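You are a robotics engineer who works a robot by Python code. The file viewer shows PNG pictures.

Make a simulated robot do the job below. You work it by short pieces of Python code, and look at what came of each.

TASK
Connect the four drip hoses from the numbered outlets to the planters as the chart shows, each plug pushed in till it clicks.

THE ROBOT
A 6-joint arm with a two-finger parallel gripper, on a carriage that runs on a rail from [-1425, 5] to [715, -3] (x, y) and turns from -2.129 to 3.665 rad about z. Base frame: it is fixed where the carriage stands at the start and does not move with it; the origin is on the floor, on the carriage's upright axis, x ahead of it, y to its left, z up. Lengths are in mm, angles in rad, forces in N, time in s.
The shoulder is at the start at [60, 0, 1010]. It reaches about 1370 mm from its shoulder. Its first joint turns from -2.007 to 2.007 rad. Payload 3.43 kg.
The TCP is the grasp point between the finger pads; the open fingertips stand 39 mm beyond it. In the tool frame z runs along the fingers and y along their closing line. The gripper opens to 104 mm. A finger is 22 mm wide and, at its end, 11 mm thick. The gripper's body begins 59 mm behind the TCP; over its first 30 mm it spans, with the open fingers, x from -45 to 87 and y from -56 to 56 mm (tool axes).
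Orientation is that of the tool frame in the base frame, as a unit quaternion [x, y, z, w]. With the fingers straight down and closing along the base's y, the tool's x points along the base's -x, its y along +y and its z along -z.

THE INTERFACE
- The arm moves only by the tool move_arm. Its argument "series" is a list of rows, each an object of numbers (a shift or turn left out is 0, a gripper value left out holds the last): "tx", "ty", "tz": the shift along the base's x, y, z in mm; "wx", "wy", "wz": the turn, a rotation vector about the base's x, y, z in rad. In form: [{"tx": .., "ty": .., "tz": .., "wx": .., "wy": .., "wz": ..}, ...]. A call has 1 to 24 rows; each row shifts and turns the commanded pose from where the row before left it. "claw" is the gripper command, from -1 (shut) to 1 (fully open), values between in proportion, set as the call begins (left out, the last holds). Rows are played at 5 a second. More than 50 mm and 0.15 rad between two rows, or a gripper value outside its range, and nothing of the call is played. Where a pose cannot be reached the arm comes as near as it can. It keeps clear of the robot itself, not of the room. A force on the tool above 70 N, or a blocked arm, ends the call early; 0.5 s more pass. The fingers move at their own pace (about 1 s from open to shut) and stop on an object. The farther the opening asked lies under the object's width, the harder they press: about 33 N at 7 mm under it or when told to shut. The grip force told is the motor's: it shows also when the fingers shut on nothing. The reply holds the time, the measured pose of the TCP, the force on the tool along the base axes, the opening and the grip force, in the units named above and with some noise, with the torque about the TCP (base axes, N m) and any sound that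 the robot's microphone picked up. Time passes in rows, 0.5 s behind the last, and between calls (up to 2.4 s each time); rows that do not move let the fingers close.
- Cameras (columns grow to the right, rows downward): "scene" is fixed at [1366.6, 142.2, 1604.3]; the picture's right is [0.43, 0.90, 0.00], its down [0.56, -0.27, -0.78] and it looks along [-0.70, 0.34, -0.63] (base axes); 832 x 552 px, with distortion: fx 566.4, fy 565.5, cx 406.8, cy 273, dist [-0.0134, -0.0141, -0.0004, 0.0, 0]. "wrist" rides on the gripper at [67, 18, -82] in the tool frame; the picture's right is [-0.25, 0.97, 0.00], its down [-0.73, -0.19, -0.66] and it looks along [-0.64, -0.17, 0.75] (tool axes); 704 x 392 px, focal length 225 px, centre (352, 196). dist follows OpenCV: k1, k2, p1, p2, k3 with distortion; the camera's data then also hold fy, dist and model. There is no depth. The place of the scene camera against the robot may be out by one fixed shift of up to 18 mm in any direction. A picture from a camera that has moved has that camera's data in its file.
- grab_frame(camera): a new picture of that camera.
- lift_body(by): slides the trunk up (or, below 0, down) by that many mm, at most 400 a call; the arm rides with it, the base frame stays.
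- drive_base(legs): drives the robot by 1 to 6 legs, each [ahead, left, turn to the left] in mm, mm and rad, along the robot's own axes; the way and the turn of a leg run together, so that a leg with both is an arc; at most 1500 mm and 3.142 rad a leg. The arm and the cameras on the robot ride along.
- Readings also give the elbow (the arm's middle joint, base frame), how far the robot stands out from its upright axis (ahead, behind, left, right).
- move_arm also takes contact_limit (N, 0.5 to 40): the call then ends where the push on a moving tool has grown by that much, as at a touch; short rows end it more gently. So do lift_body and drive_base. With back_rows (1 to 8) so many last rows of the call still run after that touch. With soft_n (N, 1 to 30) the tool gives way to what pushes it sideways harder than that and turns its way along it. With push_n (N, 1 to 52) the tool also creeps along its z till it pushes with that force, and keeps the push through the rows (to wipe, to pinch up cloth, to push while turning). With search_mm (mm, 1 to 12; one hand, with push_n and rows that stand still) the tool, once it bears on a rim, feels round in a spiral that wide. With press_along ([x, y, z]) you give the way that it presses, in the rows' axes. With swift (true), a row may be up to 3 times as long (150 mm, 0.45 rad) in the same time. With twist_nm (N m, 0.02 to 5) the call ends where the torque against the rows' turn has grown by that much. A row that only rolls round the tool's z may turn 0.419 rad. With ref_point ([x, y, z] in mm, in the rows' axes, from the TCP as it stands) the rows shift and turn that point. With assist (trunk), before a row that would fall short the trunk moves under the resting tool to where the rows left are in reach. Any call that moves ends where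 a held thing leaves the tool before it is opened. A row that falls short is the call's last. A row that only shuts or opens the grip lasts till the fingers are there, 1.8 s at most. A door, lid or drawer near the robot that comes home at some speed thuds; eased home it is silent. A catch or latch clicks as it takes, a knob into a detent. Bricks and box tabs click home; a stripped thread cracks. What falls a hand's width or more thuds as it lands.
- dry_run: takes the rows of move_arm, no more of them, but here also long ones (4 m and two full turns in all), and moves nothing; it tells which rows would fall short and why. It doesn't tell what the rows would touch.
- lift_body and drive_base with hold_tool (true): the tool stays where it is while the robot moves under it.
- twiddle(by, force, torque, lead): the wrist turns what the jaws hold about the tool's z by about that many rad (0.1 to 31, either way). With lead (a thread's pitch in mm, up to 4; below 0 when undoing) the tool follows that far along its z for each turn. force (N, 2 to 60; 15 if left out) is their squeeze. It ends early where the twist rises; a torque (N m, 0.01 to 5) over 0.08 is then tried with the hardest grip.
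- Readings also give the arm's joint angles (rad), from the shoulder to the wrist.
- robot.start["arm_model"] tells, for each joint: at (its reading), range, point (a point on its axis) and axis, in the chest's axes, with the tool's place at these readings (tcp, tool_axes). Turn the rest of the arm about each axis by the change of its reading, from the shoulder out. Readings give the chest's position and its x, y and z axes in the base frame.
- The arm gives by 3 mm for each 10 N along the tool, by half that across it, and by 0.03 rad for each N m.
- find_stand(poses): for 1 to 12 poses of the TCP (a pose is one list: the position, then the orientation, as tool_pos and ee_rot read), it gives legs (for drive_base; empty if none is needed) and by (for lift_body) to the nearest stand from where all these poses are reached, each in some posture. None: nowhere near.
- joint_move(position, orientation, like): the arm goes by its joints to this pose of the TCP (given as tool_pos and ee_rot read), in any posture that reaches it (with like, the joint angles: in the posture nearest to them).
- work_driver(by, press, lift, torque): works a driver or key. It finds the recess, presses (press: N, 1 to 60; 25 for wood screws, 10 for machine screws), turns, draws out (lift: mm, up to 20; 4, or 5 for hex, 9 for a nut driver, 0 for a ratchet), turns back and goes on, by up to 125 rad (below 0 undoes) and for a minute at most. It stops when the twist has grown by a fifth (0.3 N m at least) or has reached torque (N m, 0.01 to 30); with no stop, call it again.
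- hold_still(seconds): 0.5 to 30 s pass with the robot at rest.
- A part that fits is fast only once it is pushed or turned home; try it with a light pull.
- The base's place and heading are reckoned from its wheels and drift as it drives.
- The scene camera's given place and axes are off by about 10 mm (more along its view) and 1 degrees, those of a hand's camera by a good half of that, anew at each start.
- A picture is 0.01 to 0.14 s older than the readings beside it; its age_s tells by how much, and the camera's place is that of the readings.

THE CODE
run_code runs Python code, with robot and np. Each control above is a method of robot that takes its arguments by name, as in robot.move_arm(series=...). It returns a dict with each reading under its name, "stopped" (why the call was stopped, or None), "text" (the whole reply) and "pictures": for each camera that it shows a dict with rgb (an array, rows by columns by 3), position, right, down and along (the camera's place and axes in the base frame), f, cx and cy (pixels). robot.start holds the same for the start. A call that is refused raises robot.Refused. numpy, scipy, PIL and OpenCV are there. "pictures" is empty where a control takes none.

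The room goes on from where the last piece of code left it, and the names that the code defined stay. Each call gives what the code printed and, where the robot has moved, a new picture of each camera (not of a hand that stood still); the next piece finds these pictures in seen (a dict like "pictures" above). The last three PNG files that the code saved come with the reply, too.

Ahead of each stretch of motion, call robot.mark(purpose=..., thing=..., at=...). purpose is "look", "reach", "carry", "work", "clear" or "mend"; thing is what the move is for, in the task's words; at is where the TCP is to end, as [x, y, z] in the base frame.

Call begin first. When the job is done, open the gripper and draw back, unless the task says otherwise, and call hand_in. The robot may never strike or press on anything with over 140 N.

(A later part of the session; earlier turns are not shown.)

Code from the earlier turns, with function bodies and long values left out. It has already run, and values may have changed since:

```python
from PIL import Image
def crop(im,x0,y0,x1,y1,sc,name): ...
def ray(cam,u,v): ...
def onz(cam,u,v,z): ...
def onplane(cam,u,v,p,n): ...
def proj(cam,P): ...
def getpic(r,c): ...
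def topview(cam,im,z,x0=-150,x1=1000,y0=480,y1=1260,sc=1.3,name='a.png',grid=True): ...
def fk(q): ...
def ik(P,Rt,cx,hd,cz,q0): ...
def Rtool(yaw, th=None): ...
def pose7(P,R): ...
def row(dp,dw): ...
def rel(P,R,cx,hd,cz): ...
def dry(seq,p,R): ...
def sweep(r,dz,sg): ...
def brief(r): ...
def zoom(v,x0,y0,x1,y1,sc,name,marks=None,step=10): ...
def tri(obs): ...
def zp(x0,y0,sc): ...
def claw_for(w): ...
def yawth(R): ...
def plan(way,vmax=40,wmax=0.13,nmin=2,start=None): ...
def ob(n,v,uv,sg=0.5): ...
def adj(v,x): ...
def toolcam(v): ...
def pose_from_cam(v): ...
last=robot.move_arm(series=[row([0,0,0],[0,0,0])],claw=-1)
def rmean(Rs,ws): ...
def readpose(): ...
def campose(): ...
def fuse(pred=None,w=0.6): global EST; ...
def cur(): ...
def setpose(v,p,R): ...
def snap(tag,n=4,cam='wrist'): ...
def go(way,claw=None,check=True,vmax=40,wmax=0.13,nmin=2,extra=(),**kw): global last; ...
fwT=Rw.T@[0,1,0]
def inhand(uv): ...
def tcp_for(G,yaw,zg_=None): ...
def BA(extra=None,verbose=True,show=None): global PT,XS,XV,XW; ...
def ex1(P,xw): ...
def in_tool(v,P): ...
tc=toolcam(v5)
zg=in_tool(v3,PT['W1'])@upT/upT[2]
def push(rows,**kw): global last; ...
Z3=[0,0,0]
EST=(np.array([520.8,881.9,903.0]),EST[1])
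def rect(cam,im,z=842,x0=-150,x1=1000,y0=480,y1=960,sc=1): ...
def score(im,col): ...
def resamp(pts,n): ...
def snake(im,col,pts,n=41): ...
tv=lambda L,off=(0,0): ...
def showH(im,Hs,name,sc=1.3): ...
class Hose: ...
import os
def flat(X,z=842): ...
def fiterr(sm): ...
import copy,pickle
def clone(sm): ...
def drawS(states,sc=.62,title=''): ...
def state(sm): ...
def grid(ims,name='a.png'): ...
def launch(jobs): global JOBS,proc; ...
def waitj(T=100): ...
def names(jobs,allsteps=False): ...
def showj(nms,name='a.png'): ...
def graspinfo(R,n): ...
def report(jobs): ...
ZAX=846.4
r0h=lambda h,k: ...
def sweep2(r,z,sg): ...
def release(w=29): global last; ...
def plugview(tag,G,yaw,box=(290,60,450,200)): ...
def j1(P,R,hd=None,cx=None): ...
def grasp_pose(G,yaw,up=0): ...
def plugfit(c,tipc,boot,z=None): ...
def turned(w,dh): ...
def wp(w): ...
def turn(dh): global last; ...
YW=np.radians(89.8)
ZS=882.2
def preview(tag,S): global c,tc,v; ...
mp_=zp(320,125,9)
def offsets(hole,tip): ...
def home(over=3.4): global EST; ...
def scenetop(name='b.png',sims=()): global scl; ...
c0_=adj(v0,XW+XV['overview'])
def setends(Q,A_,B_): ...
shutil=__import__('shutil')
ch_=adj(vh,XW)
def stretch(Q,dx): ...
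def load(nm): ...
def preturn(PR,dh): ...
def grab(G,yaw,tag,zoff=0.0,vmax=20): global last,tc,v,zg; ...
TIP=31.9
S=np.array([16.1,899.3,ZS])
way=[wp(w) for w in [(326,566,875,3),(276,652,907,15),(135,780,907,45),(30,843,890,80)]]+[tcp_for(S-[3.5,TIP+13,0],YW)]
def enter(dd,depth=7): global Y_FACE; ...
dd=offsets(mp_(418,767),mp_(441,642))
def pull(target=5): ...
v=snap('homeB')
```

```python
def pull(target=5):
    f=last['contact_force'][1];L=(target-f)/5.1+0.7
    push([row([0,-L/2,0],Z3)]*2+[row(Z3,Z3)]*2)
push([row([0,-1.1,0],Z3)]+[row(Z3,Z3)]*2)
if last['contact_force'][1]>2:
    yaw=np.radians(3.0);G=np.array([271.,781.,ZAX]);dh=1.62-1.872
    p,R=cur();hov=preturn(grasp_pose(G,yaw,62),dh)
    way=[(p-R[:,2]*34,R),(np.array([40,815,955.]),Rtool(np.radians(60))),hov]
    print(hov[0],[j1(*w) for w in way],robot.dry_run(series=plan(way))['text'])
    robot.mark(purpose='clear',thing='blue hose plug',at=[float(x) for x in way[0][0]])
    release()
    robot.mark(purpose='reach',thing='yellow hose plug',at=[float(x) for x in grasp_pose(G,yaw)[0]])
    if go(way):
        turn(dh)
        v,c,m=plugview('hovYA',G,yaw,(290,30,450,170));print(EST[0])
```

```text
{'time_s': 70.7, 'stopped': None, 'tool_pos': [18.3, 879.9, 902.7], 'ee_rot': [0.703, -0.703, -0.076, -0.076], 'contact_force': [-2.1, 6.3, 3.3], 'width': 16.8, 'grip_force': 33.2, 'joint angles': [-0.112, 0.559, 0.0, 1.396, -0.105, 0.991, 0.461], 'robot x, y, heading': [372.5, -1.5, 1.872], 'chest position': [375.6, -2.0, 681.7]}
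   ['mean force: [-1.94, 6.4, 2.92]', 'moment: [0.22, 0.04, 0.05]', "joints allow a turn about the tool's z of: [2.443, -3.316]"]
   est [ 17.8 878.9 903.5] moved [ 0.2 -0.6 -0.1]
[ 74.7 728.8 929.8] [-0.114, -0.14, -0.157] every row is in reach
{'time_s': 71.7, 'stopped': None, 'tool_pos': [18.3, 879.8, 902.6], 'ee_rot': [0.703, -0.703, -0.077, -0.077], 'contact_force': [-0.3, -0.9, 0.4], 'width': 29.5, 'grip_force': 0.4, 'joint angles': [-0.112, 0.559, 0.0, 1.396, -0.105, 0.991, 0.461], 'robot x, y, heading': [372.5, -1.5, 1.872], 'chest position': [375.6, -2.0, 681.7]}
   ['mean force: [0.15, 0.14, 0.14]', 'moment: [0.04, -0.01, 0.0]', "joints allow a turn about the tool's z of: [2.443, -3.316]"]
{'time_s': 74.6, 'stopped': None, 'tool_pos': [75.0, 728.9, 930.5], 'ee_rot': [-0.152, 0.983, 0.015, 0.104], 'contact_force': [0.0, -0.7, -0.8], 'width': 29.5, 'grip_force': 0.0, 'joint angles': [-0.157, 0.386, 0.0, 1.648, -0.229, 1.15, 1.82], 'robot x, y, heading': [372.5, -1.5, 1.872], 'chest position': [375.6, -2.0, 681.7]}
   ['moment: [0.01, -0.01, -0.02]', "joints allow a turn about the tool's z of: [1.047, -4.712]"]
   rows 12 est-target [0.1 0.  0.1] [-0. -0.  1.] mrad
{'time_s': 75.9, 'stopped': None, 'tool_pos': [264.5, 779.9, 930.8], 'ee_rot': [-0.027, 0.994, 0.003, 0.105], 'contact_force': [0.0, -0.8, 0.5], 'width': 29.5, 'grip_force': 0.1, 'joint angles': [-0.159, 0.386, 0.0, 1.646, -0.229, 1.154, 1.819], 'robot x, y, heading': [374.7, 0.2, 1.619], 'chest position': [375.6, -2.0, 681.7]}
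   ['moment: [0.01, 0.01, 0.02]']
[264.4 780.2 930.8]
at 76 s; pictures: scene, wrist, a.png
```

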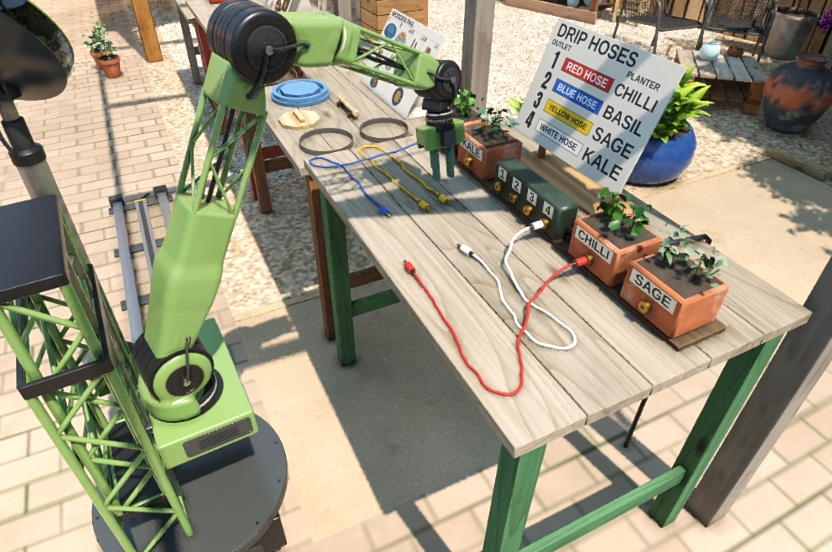

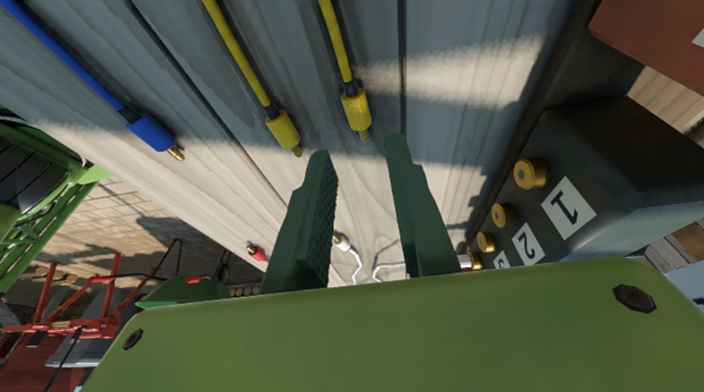

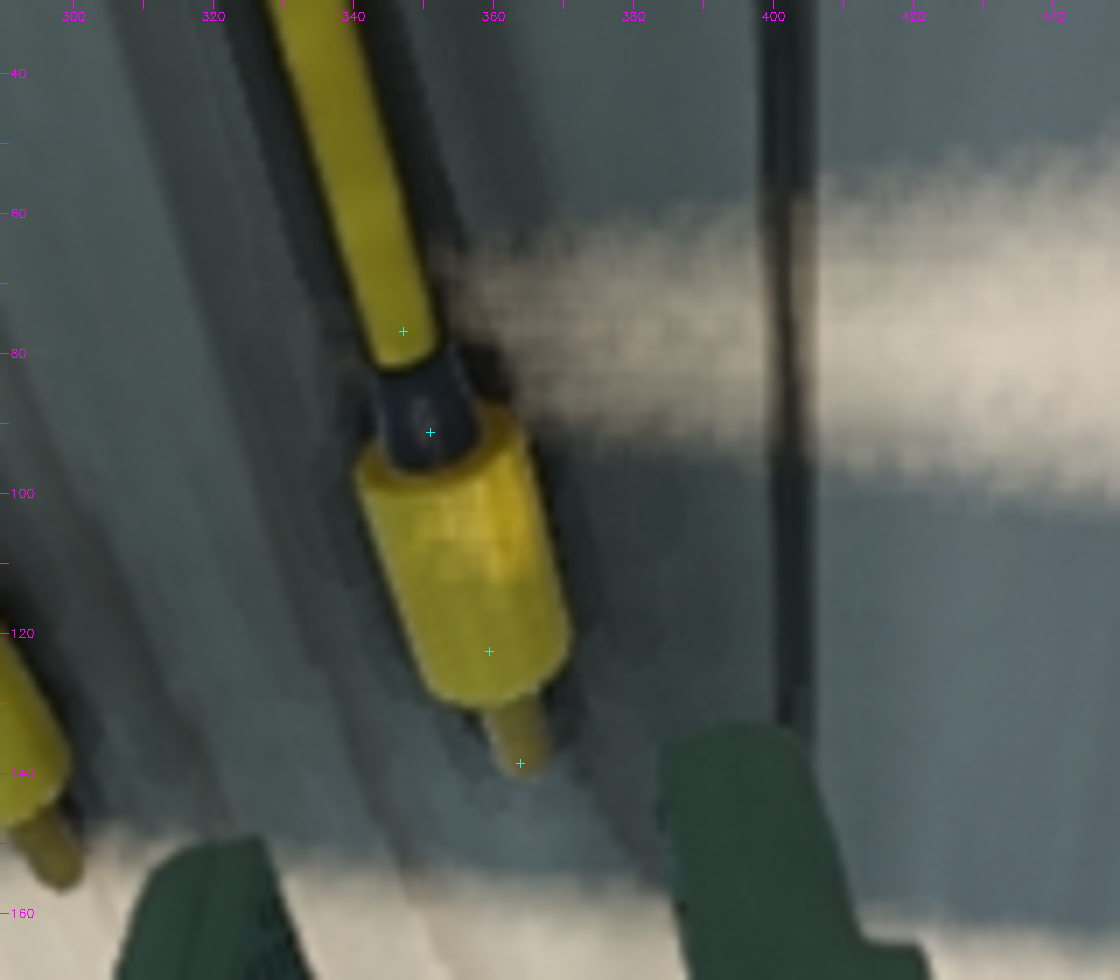

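```python
G,yaw=plugfit(c,m(521,753),m(408,356))
vYA=v;cYA=c;zoom(v,100,80,320,180,6,'b.png')
grab(G,yaw,'heldYA',zoff=-0.3)
```

```text
plug G [273.2 781.2 846.4] yaw 3.7 L 48.3
{'time_s': 77.3, 'stopped': None, 'tool_pos': [269.2, 780.7, 868.1], 'ee_rot': [-0.032, 0.994, 0.004, 0.106], 'contact_force': [0.3, -3.3, 3.9], 'width': 29.5, 'grip_force': 0.2, 'joint angles': [-0.154, 0.422, 0.0, 1.733, -0.244, 1.031, 1.84], 'robot x, y, heading': [374.7, 0.2, 1.619], 'chest position': [375.6, -2.2, 681.8]}
   ['moment: [-0.1, -0.01, 0.01]', "joints allow a turn about the tool's z of: [1.047, -4.712]"]
   rows 5 est-target [ 0.1 -0.3  0. ] [ 0. -1.  0.] mrad
TCP z 867.5692486933053
{'time_s': 78.1, 'stopped': None, 'tool_pos': [271.4, 781.2, 866.2], 'ee_rot': [-0.032, 0.994, 0.004, 0.106], 'contact_force': [0.1, 0.3, 0.1], 'width': 17.0, 'grip_force': 32.8, 'joint angles': [-0.152, 0.422, 0.0, 1.733, -0.244, 1.03, 1.84], 'robot x, y, heading': [374.7, 0.1, 1.619], 'chest position': [375.6, -2.1, 681.7]}
   ['mean force: [0.35, -0.64, 1.2]', 'moment: [0.02, 0.01, 0.01]', "joints allow a turn about the tool's z of: [1.047, -4.712]"]
zg 21.545439668452502
at 78 s; pictures: scene, wrist, b.png, a.png
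```

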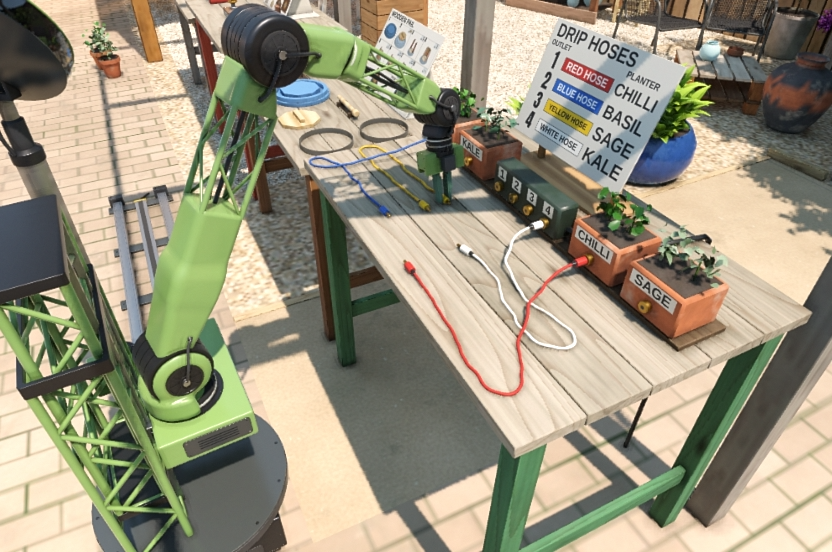

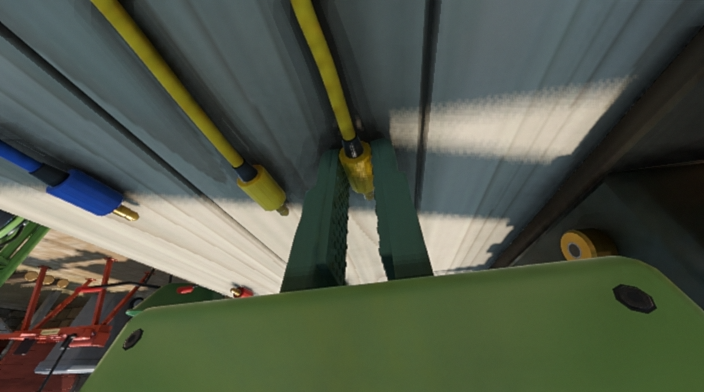

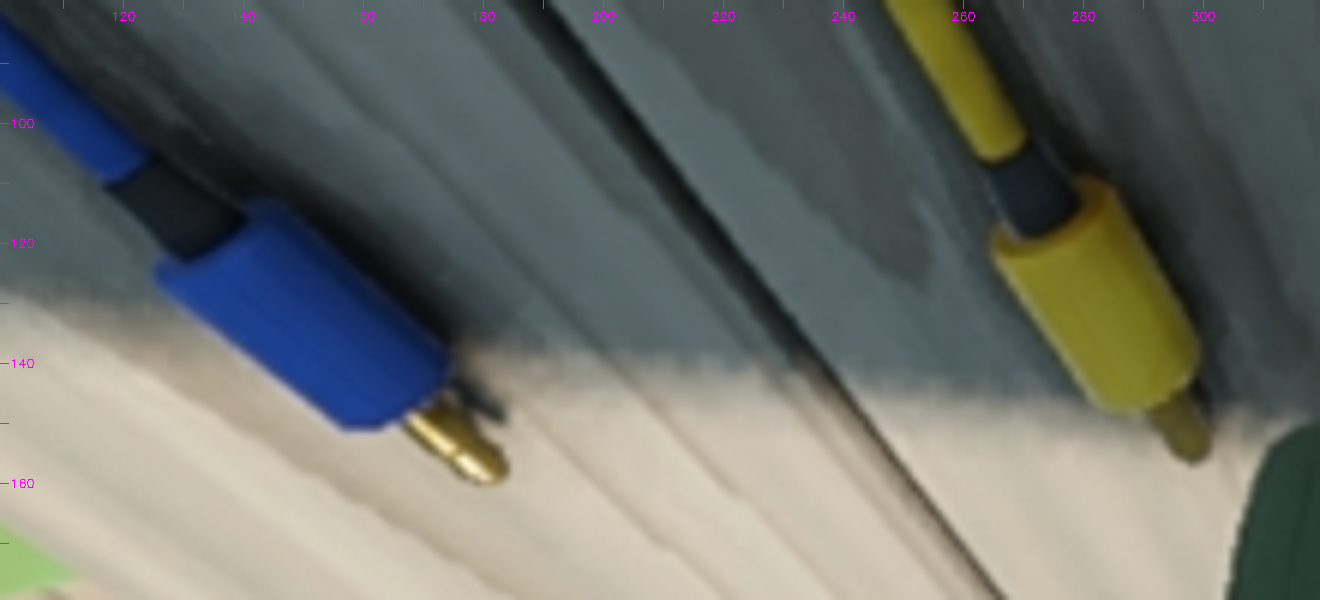

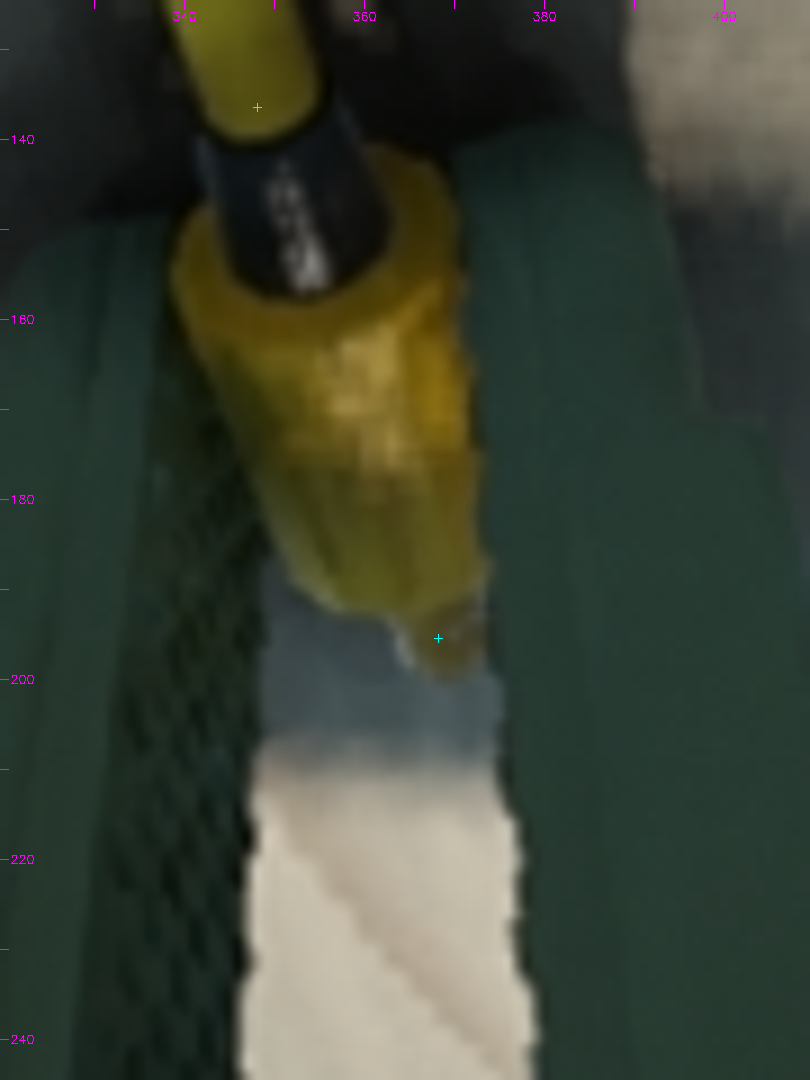

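```python
mz=zp(100,80,6)
GB1,yB1=plugfit(cYA,mz(487,466),mz(130,172));GYB,yYB=plugfit(cYA,mz(1188,441),mz(1004,152))
print(inhand(mp_(441,645)))
endY=[(455.5,853,882.5,90),(459,880,882.5,90)]
V=dict(h=[(275,784,872,5),(290,825,920,45),(385,843,935,85),(448,846,905,90)],
       k=[(275,784,872,5),(300,815,925,45),(385,835,945,85),(448,843,908,90)],
       l=[(275,784,872,5),(310,805,930,40),(395,825,960,82),(450,840,912,90)],
       m=[(275,784,872,5),(300,815,910,50),(390,835,920,88),(448,846,898,90)])
for k,w in V.items(): print(k,[j1(*wp(x)) for x in w+endY])
launch([('Y',[('y0','o3',k+'2',w+endY)]) for k,w in V.items()]);waitj(280);showj(names(JOBS))
for n in names(JOBS):
    R_=pickle.load(open(f'sim/{n}.pkl','rb'));print(n,[graspinfo(R_,k) for k in ('b0','y1','w1','r1') if k in R_['pl']])
```

```text
plug G [257.9 621.5 846.4] yaw 4.0 L 48.9
plug G [277.2 721.4 846.4] yaw 4.2 L 47.7
(array([-28.3,   0.1,  27.6]), array([-0.1, 28.9,  0. ]))
h [-0.152, -0.111, 0.059, 0.15, 0.159, 0.159]
k [-0.152, -0.099, 0.059, 0.15, 0.159, 0.159]
l [-0.152, -0.091, 0.07, 0.153, 0.159, 0.159]
m [-0.152, -0.096, 0.07, 0.15, 0.159, 0.159]
done ['Y_y0o3h2', 'Y_y0o3k2', 'Y_y0o3l2', 'Y_y0o3m2']

Y_y0o3h2 ['b0: P=[262. 619. 847.] yaw=2 pitch=1 clr=10', 'y1: P=[495. 640. 847.] yaw=-2 pitch=1 clr=36', 'w1: P=[489. 718. 847.] yaw=-166 pitch=1 clr=41', 'r1: P=[482. 571. 847.] yaw=180 pitch=1 clr=36']
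Y_y0o3k2 ['b0: P=[262. 619. 847.] yaw=2 pitch=1 clr=6', 'y1: P=[499. 646. 847.] yaw=1 pitch=1 clr=37', 'w1: P=[489. 718. 847.] yaw=-166 pitch=1 clr=37', 'r1: P=[482. 571. 847.] yaw=180 pitch=1 clr=41']
Y_y0o3l2 ['b0: P=[262. 619. 847.] yaw=2 pitch=1 clr=3', 'y1: P=[500. 648. 847.] yaw=3 pitch=1 clr=35', 'w1: P=[489. 718. 847.] yaw=-166 pitch=1 clr=35', 'r1: P=[482. 571. 847.] yaw=180 pitch=1 clr=43']
Y_y0o3m2 ['b0: P=[262. 619. 847.] yaw=2 pitch=1 clr=6', 'y1: P=[504. 645. 847.] yaw=1 pitch=1 clr=39', 'w1: P=[489. 718. 847.] yaw=-166 pitch=1 clr=38', 'r1: P=[482. 571. 847.] yaw=180 pitch=1 clr=41']
at 78 s; pictures: a.png
```

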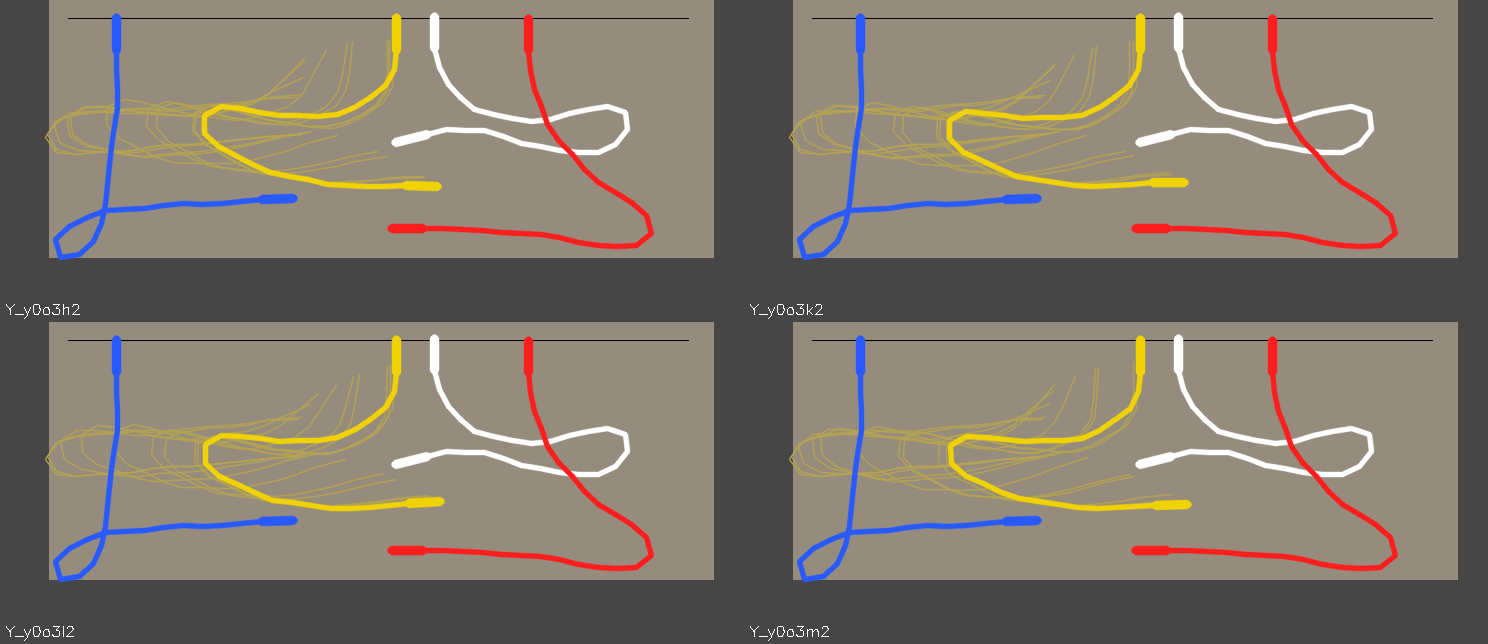

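```python
TIP=32.0;S=PT['o3'].copy()
robot.mark(purpose='carry',thing='yellow hose plug to outlet 3',at=[458.8,877.5,903.3])
wayY=[(276,784,872,5),(296,825,918,41),(388,844,929,81),(447,847,902,90)]
if go([wp(w) for w in wayY]+[tcp_for(S-[3.5,TIP+13,0],YW)]): preview('pre3',S)
scenetop(sims=pickle.load(open('sim/Y_y0o3h2.pkl','rb'))['fin'].values());
```

```text
{'time_s': 81.6, 'stopped': None, 'tool_pos': [454.8, 849.2, 902.8], 'ee_rot': [-0.701, 0.705, 0.072, 0.077], 'contact_force': [-0.5, 0.6, 0.8], 'width': 17.0, 'grip_force': 33.0, 'joint angles': [0.159, 0.421, 0.0, 1.649, 0.023, 0.862, -0.117], 'robot x, y, heading': [374.7, 0.1, 1.619], 'chest position': [375.6, -2.1, 681.7]}
   ['moment: [0.03, -0.02, 0.0]', "joints allow a turn about the tool's z of: [3.142, -2.793]"]
   rows 15 est-target [-0.2  0.1 -0.3] [-0. -2. -1.] mrad
at 82 s; pictures: scene, wrist, a.png, b.png
```

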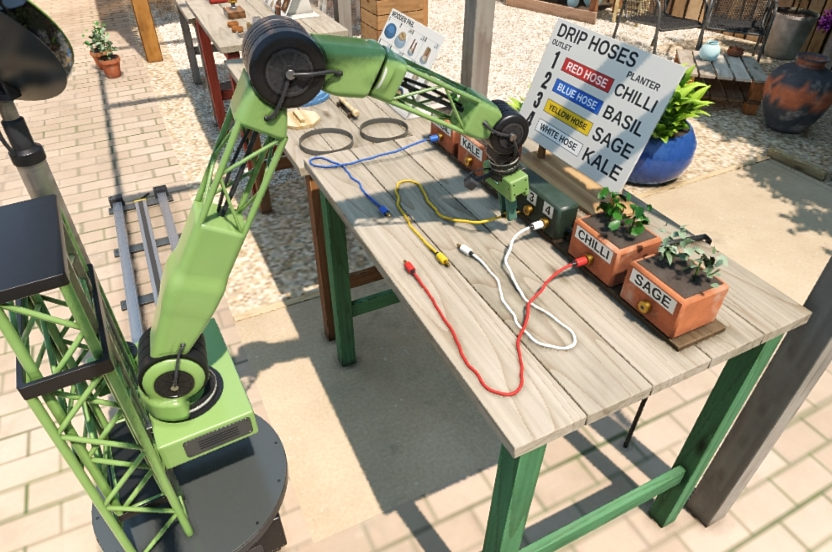

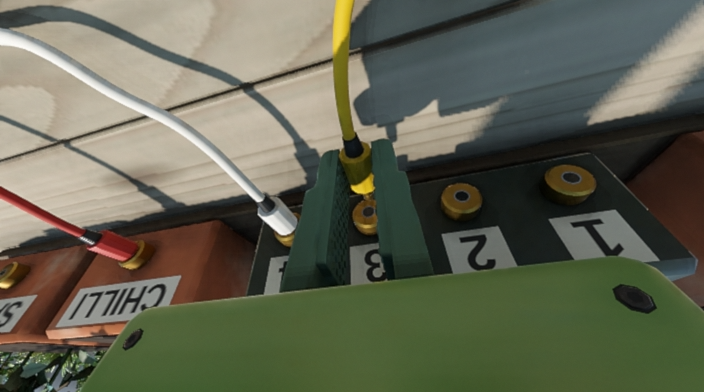

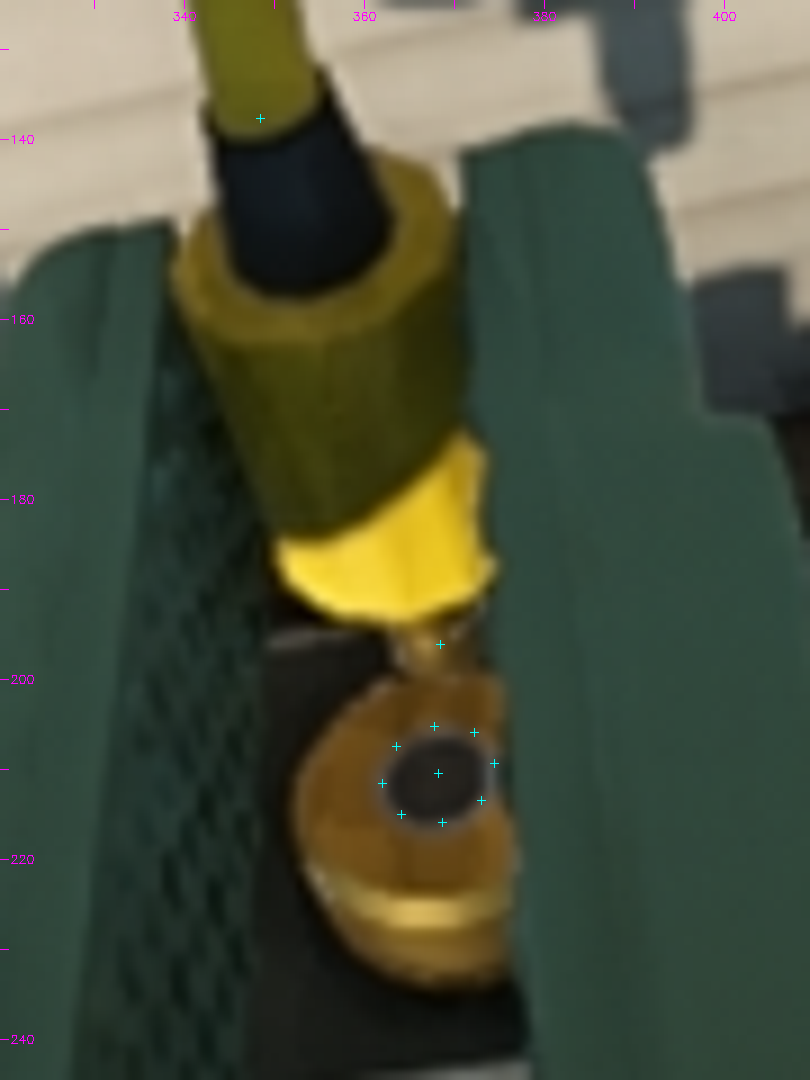

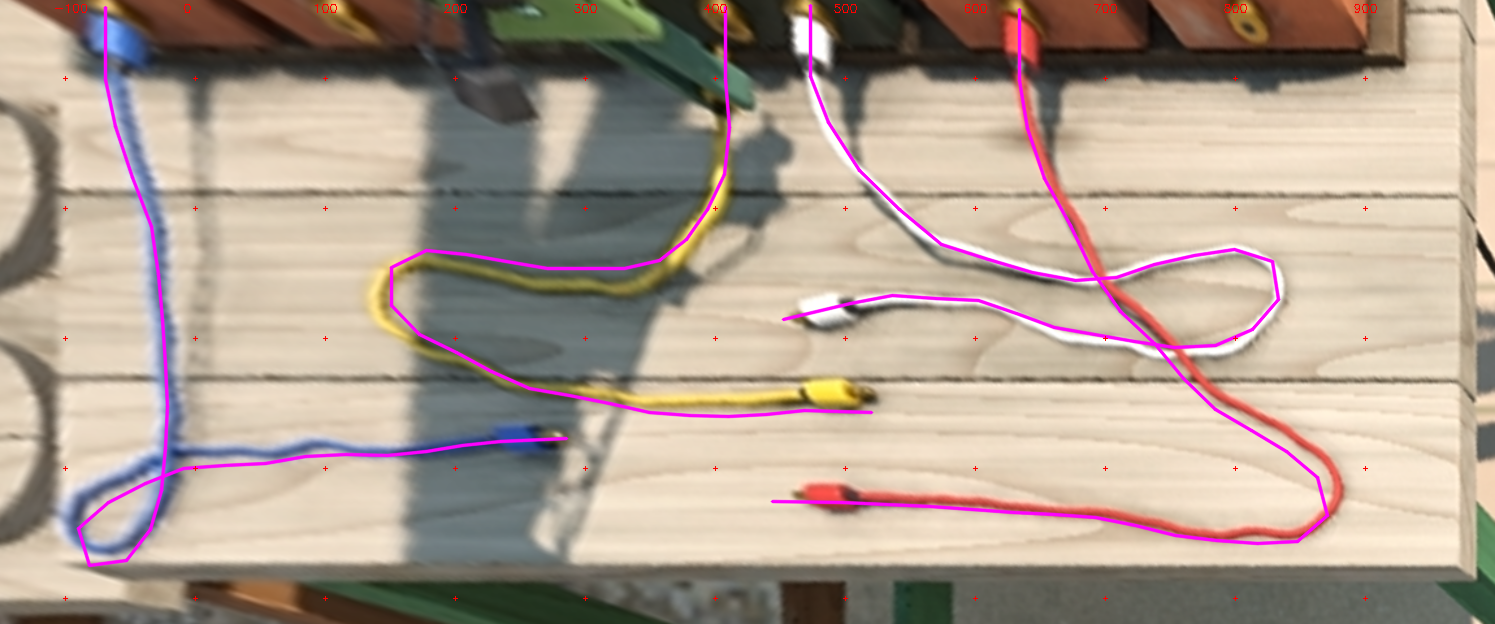

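```python
def seat(dd,thing,tag):
    global v
    robot.mark(purpose='work',thing=thing,at=[float(x) for x in cur()[0]+dd+[0,16.5,0]])
    enter(dd)
    f=np.array(last['contact_force'])
    ok=False
    if not last['stopped'] and np.abs(f).max()<7:
        ok=home(3.2)
        if ok: pull()
    v=snap(tag);zoom(v,320,125,410,245,9,'a.png');return ok
dd=offsets(mp_(438,780),mp_(438,648))
print(seat(dd,'yellow hose plug into outlet 3','home3'))
scenetop();
```

```text
hole [459.  898.9 882.2] tip centre [455.5 882.1 882. ] shift [ 3.5 13.6  0.2]
{'time_s': 83.7, 'stopped': None, 'tool_pos': [459.8, 869.2, 903.3], 'ee_rot': [-0.701, 0.705, 0.071, 0.074], 'contact_force': [-1.1, -3.2, -0.8], 'width': 17.0, 'grip_force': 32.8, 'joint angles': [0.161, 0.449, 0.0, 1.599, 0.023, 0.888, -0.119], 'robot x, y, heading': [374.7, 0.1, 1.619], 'chest position': [375.6, -2.1, 681.7]}
   ['moment: [-0.03, 0.0, -0.04]', "joints allow a turn about the tool's z of: [3.142, -2.793]"]
   est [458.5 869.1 903.3] moved [ 3.4 20.7  0.2]
{'time_s': 85.5, 'stopped': None, 'tool_pos': [459.5, 879.5, 902.8], 'ee_rot': [-0.702, 0.705, 0.07, 0.073], 'contact_force': [-1.7, -12.5, 1.8], 'width': 17.0, 'grip_force': 32.5, 'joint angles': [0.159, 0.464, 0.0, 1.571, 0.023, 0.902, -0.117], 'robot x, y, heading': [374.7, 0.2, 1.619], 'chest position': [375.6, -2.3, 681.7]}
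   ['moment: [-0.12, 0.03, 0.02]', "joints allow a turn about the tool's z of: [3.142, -2.793]", 'heard: snap']
   est [458.7 880.8 903.1] moved [ 0.2 11.7 -0.1]
{'time_s': 86.4, 'stopped': None, 'tool_pos': [459.4, 879.3, 902.6], 'ee_rot': [-0.701, 0.705, 0.073, 0.077], 'contact_force': [1.9, 2.4, 1.4], 'width': 17.0, 'grip_force': 33.2, 'joint angles': [0.159, 0.461, 0.0, 1.578, 0.021, 0.89, -0.115], 'robot x, y, heading': [374.7, 0.1, 1.619], 'chest position': [375.6, -2.0, 681.7]}
   ['mean force: [1.13, 3.13, 1.62]', 'moment: [0.15, 0.01, -0.07]', "joints allow a turn about the tool's z of: [3.142, -2.793]"]
   est [458.6 878.3 903. ] moved [ 0.4 -3.6 -0.3]
True
at 86 s; pictures: scene, wrist, a.png, b.png
```

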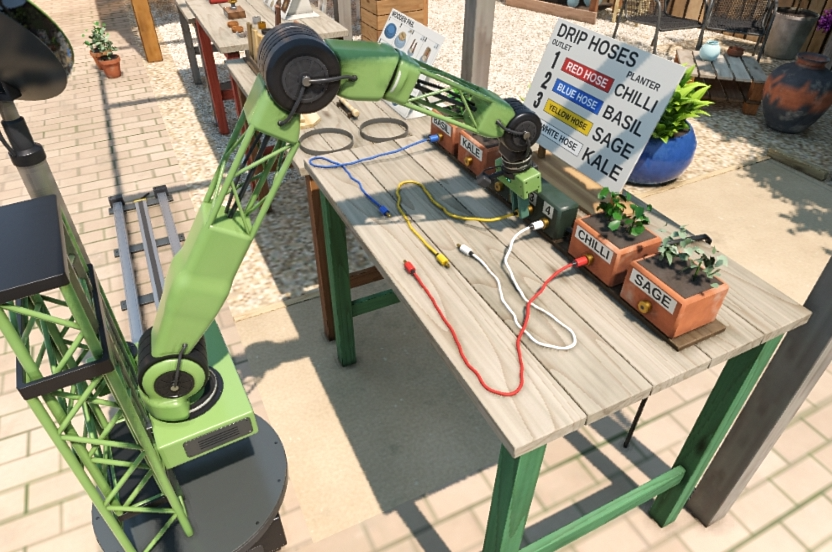

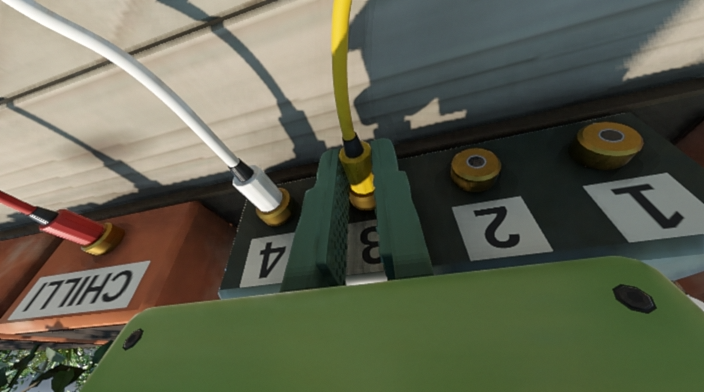

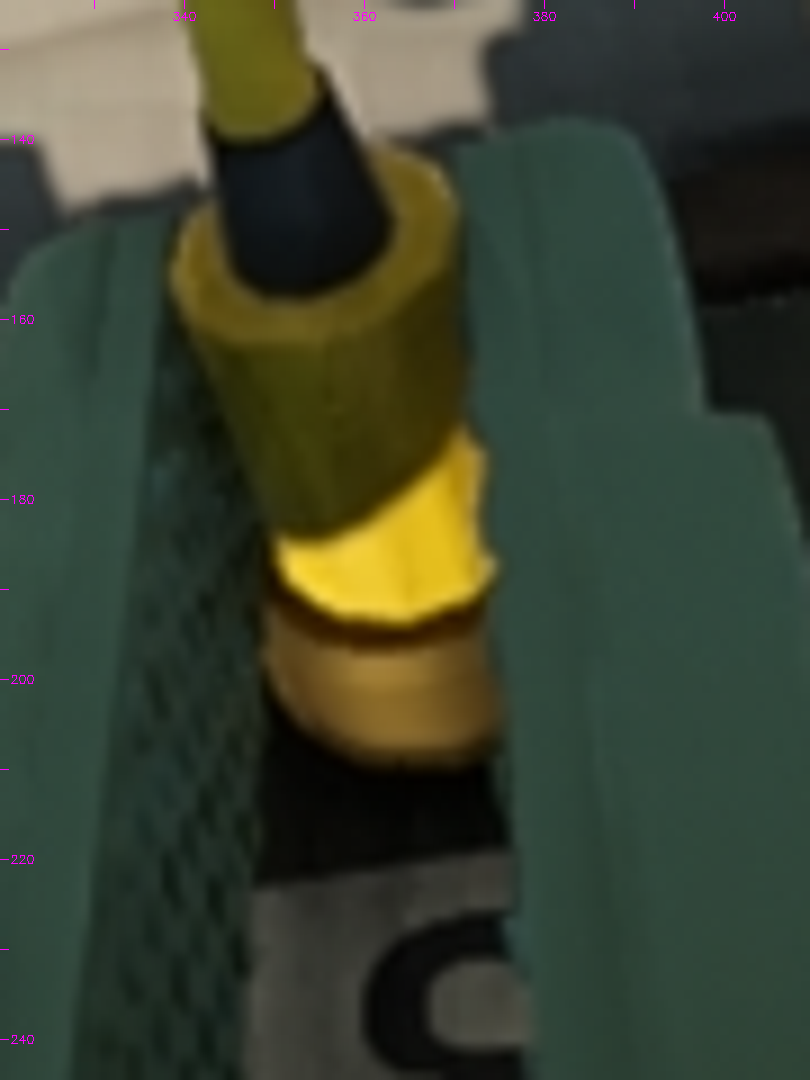

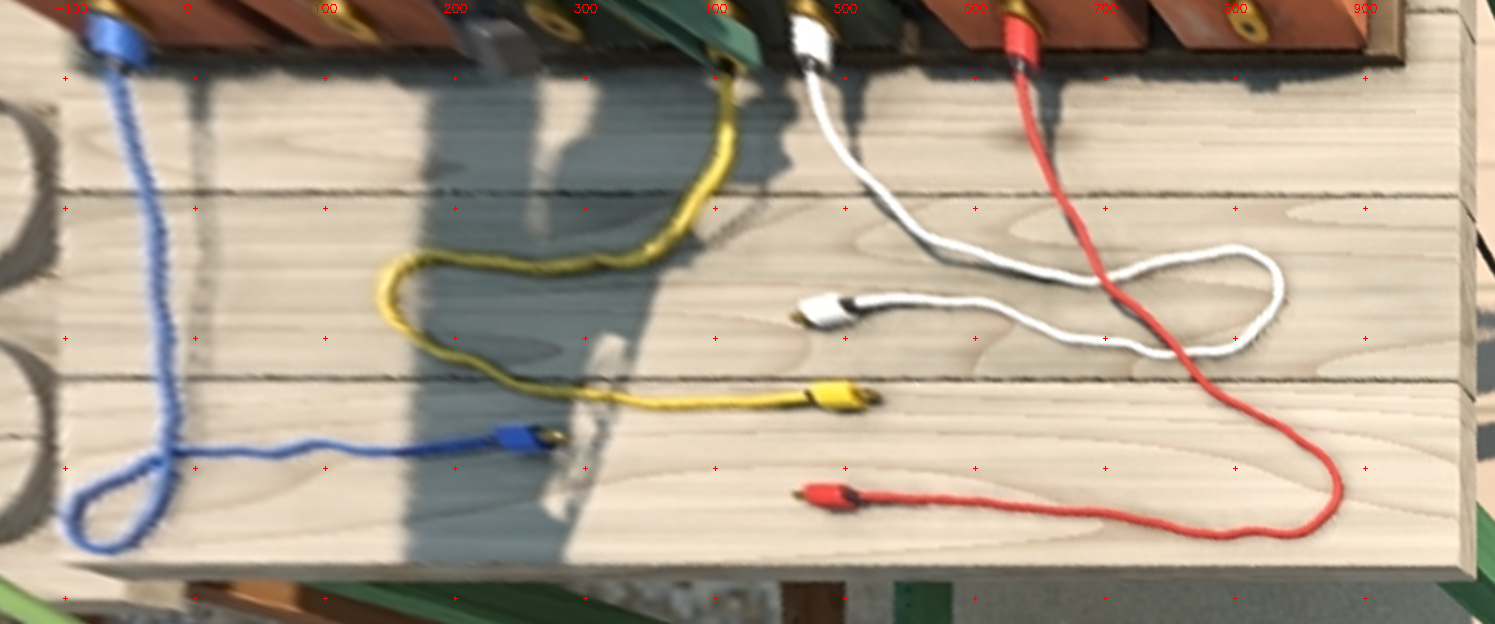

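```python
launch([('Y',[('y0','o3','R',wayY+[(455.5,853,882.5,90),(459,882,882.5,90)])])])
G,yaw=GB1.copy(),yB1;dh=0.071
p,R=cur();hov=preturn(grasp_pose(G,yaw,62),dh)
way=[(p-R[:,2]*34,R),(np.array([420,800,960.]),Rtool(np.radians(65))),hov]
print(hov[0],[j1(*w) for w in way],robot.dry_run(series=plan(way))['text'])
robot.mark(purpose='clear',thing='yellow hose plug',at=[float(x) for x in way[0][0]])
release(28)
robot.mark(purpose='reach',thing='blue hose plug',at=[float(x) for x in grasp_pose(G,yaw)[0]])
if go(way):
    turn(dh)
    v,c,m=plugview('hovB1',G,yaw,(290,30,450,170));print(EST[0])
waitj(100)
```

```text
[297.8 628.2 929.8] [0.158, 0.089, -0.158] every row is in reach
{'time_s': 87.4, 'stopped': None, 'tool_pos': [459.4, 879.3, 902.6], 'ee_rot': [-0.7, 0.706, 0.074, 0.078], 'contact_force': [0.5, -0.8, 0.2], 'width': 28.2, 'grip_force': 0.2, 'joint angles': [0.159, 0.461, 0.0, 1.578, 0.021, 0.89, -0.113], 'robot x, y, heading': [374.7, 0.1, 1.619], 'chest position': [375.6, -2.1, 681.7]}
   ['mean force: [0.3, 0.16, -0.08]', 'moment: [0.03, -0.02, -0.02]', "joints allow a turn about the tool's z of: [3.142, -2.793]"]
{'time_s': 90.8, 'stopped': None, 'tool_pos': [295.1, 627.8, 930.9], 'ee_rot': [0.001, 0.994, 0.003, 0.106], 'contact_force': [-0.9, 0.4, -0.9], 'width': 28.2, 'grip_force': 0.0, 'joint angles': [-0.164, 0.18, 0.0, 1.965, -0.241, 1.049, 1.909], 'robot x, y, heading': [374.7, 0.1, 1.619], 'chest position': [375.6, -2.1, 681.7]}
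   ['moment: [0.02, -0.03, -0.03]', "joints allow a turn about the tool's z of: [1.047, -4.887]"]
   rows 14 est-target [-1.2 -0.2  0.6] [ 2. -1.  1.] mrad
{'time_s': 91.7, 'stopped': None, 'tool_pos': [250.4, 620.1, 931.9], 'ee_rot': [-0.035, 0.994, 0.006, 0.105], 'contact_force': [-0.2, -0.4, -0.6], 'width': 28.2, 'grip_force': 0.1, 'joint angles': [-0.162, 0.18, 0.0, 1.963, -0.241, 1.049, 1.908], 'robot x, y, heading': [376.1, -3.3, 1.686], 'chest position': [375.6, -2.1, 681.7]}
   ['moment: [0.0, -0.03, 0.0]']
[250.4 620.5 931.2]
done ['Y_y0o3R']
at 92 s; pictures: scene, wrist, a.png
```

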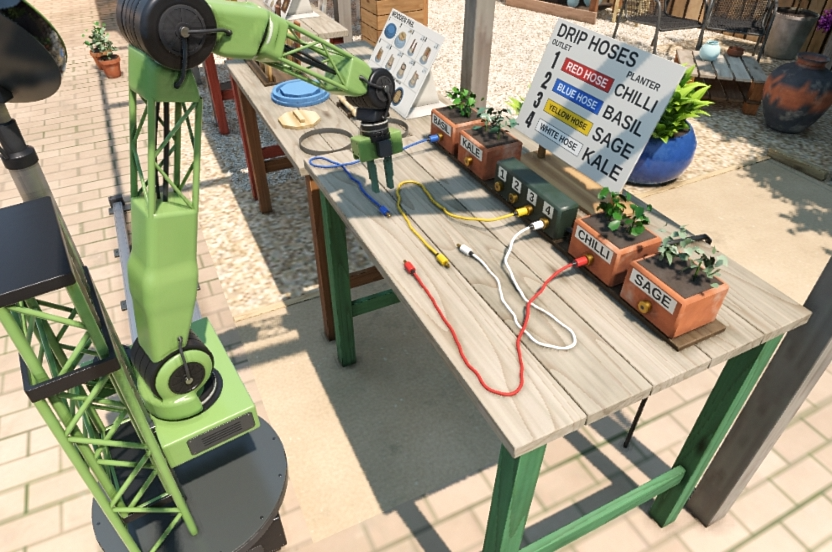

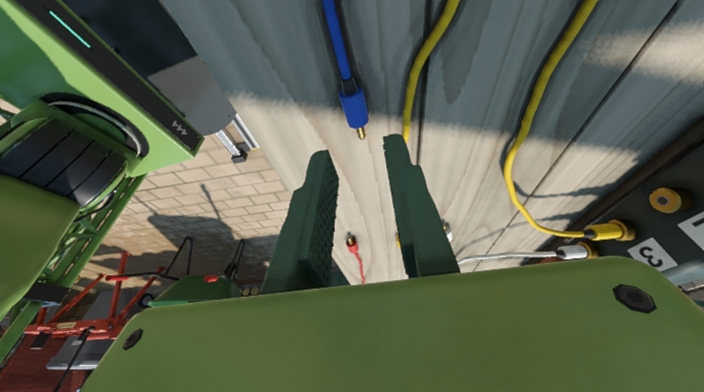

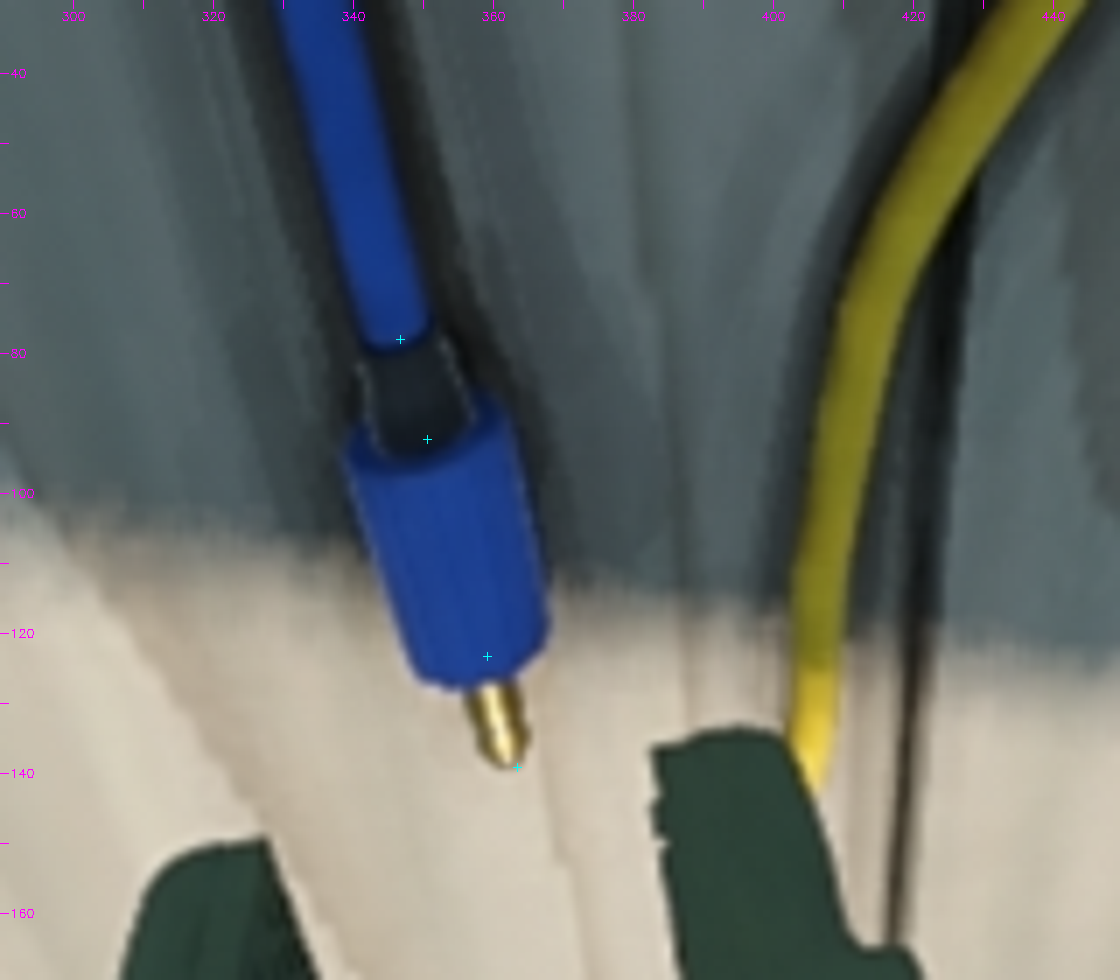

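```python
G,yaw=plugfit(c,m(503,742),m(393,341));print('yellow strand',onz(c,*m(825,540),841.5),onz(c,*m(815,640),841.5))
grab(G,yaw,'heldB1',zoff=0.3)
shutil.copy('sim/Y_y0o3R.pkl','sim/Z.pkl')
end2=[(393,853,882.5,90),(396.6,882,882.5,90)]
V=dict(a=[(262,625,885,5),(300,690,940,28),(362,785,940,65),(388,835,903,88)],
       b=[(262,625,880,5),(300,690,915,28),(362,785,918,65),(388,838,898,88)])
launch([('Z',[('b0','o2',k,w+end2)]) for k,w in V.items()]);waitj(280);showj(names(JOBS));os.rename('a.png','b.png')
zoom(v,320,125,410,245,9,'a.png',marks=[proj(tc,np.array([0,0,zg])+fwT*t) for t in (28,-20.7)])
Image.open('b.png').save('b.png')
for n in names(JOBS):
    R_=pickle.load(open(f'sim/{n}.pkl','rb'));print(n,[graspinfo(R_,k) for k in ('y1','w1','r1') if k in R_['pl']])
```

```text
plug G [257.6 620.7 846.4] yaw 3.8 L 48.0
yellow strand [269.9 660.7 841.5] [282.5 659.7 841.5]
{'time_s': 93.2, 'stopped': None, 'tool_pos': [254.6, 620.6, 869.8], 'ee_rot': [-0.032, 0.994, 0.004, 0.104], 'contact_force': [0.2, 0.7, 0.2], 'width': 28.2, 'grip_force': 0.1, 'joint angles': [-0.157, 0.229, 0.0, 2.049, -0.258, 0.923, 1.944], 'robot x, y, heading': [376.1, -3.3, 1.686], 'chest position': [375.6, -2.1, 681.7]}
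   ['moment: [0.01, 0.04, -0.05]', "joints allow a turn about the tool's z of: [1.047, -4.887]"]
   rows 5 est-target [ 0.5 -0.1  0.7] [ 0.  0. -1.] mrad
TCP z 868.7950634627472
{'time_s': 93.9, 'stopped': None, 'tool_pos': [254.6, 620.8, 869.7], 'ee_rot': [-0.032, 0.994, 0.004, 0.104], 'contact_force': [0.2, 0.0, 0.0], 'width': 16.9, 'grip_force': 33.8, 'joint angles': [-0.157, 0.229, 0.0, 2.049, -0.258, 0.923, 1.944], 'robot x, y, heading': [376.1, -3.3, 1.686], 'chest position': [375.6, -2.1, 681.7]}
   ['mean force: [-0.04, 0.1, 0.21]', 'moment: [0.03, -0.03, -0.01]', "joints allow a turn about the tool's z of: [1.047, -4.887]"]
zg 22.98811961692212
done ['Z_b0o2a', 'Z_b0o2b']

Z_b0o2a ['y1: P=[494. 632. 847.] yaw=-5 pitch=1 clr=27', 'w1: P=[489. 718. 847.] yaw=-165 pitch=1 clr=43', 'r1: P=[482. 571. 847.] yaw=180 pitch=1 clr=27']
Z_b0o2b ['y1: P=[494. 632. 847.] yaw=-5 pitch=1 clr=27', 'w1: P=[489. 718. 847.] yaw=-165 pitch=1 clr=43', 'r1: P=[482. 571. 847.] yaw=180 pitch=1 clr=27']
at 94 s; pictures: scene, wrist, a.png, b.png
```

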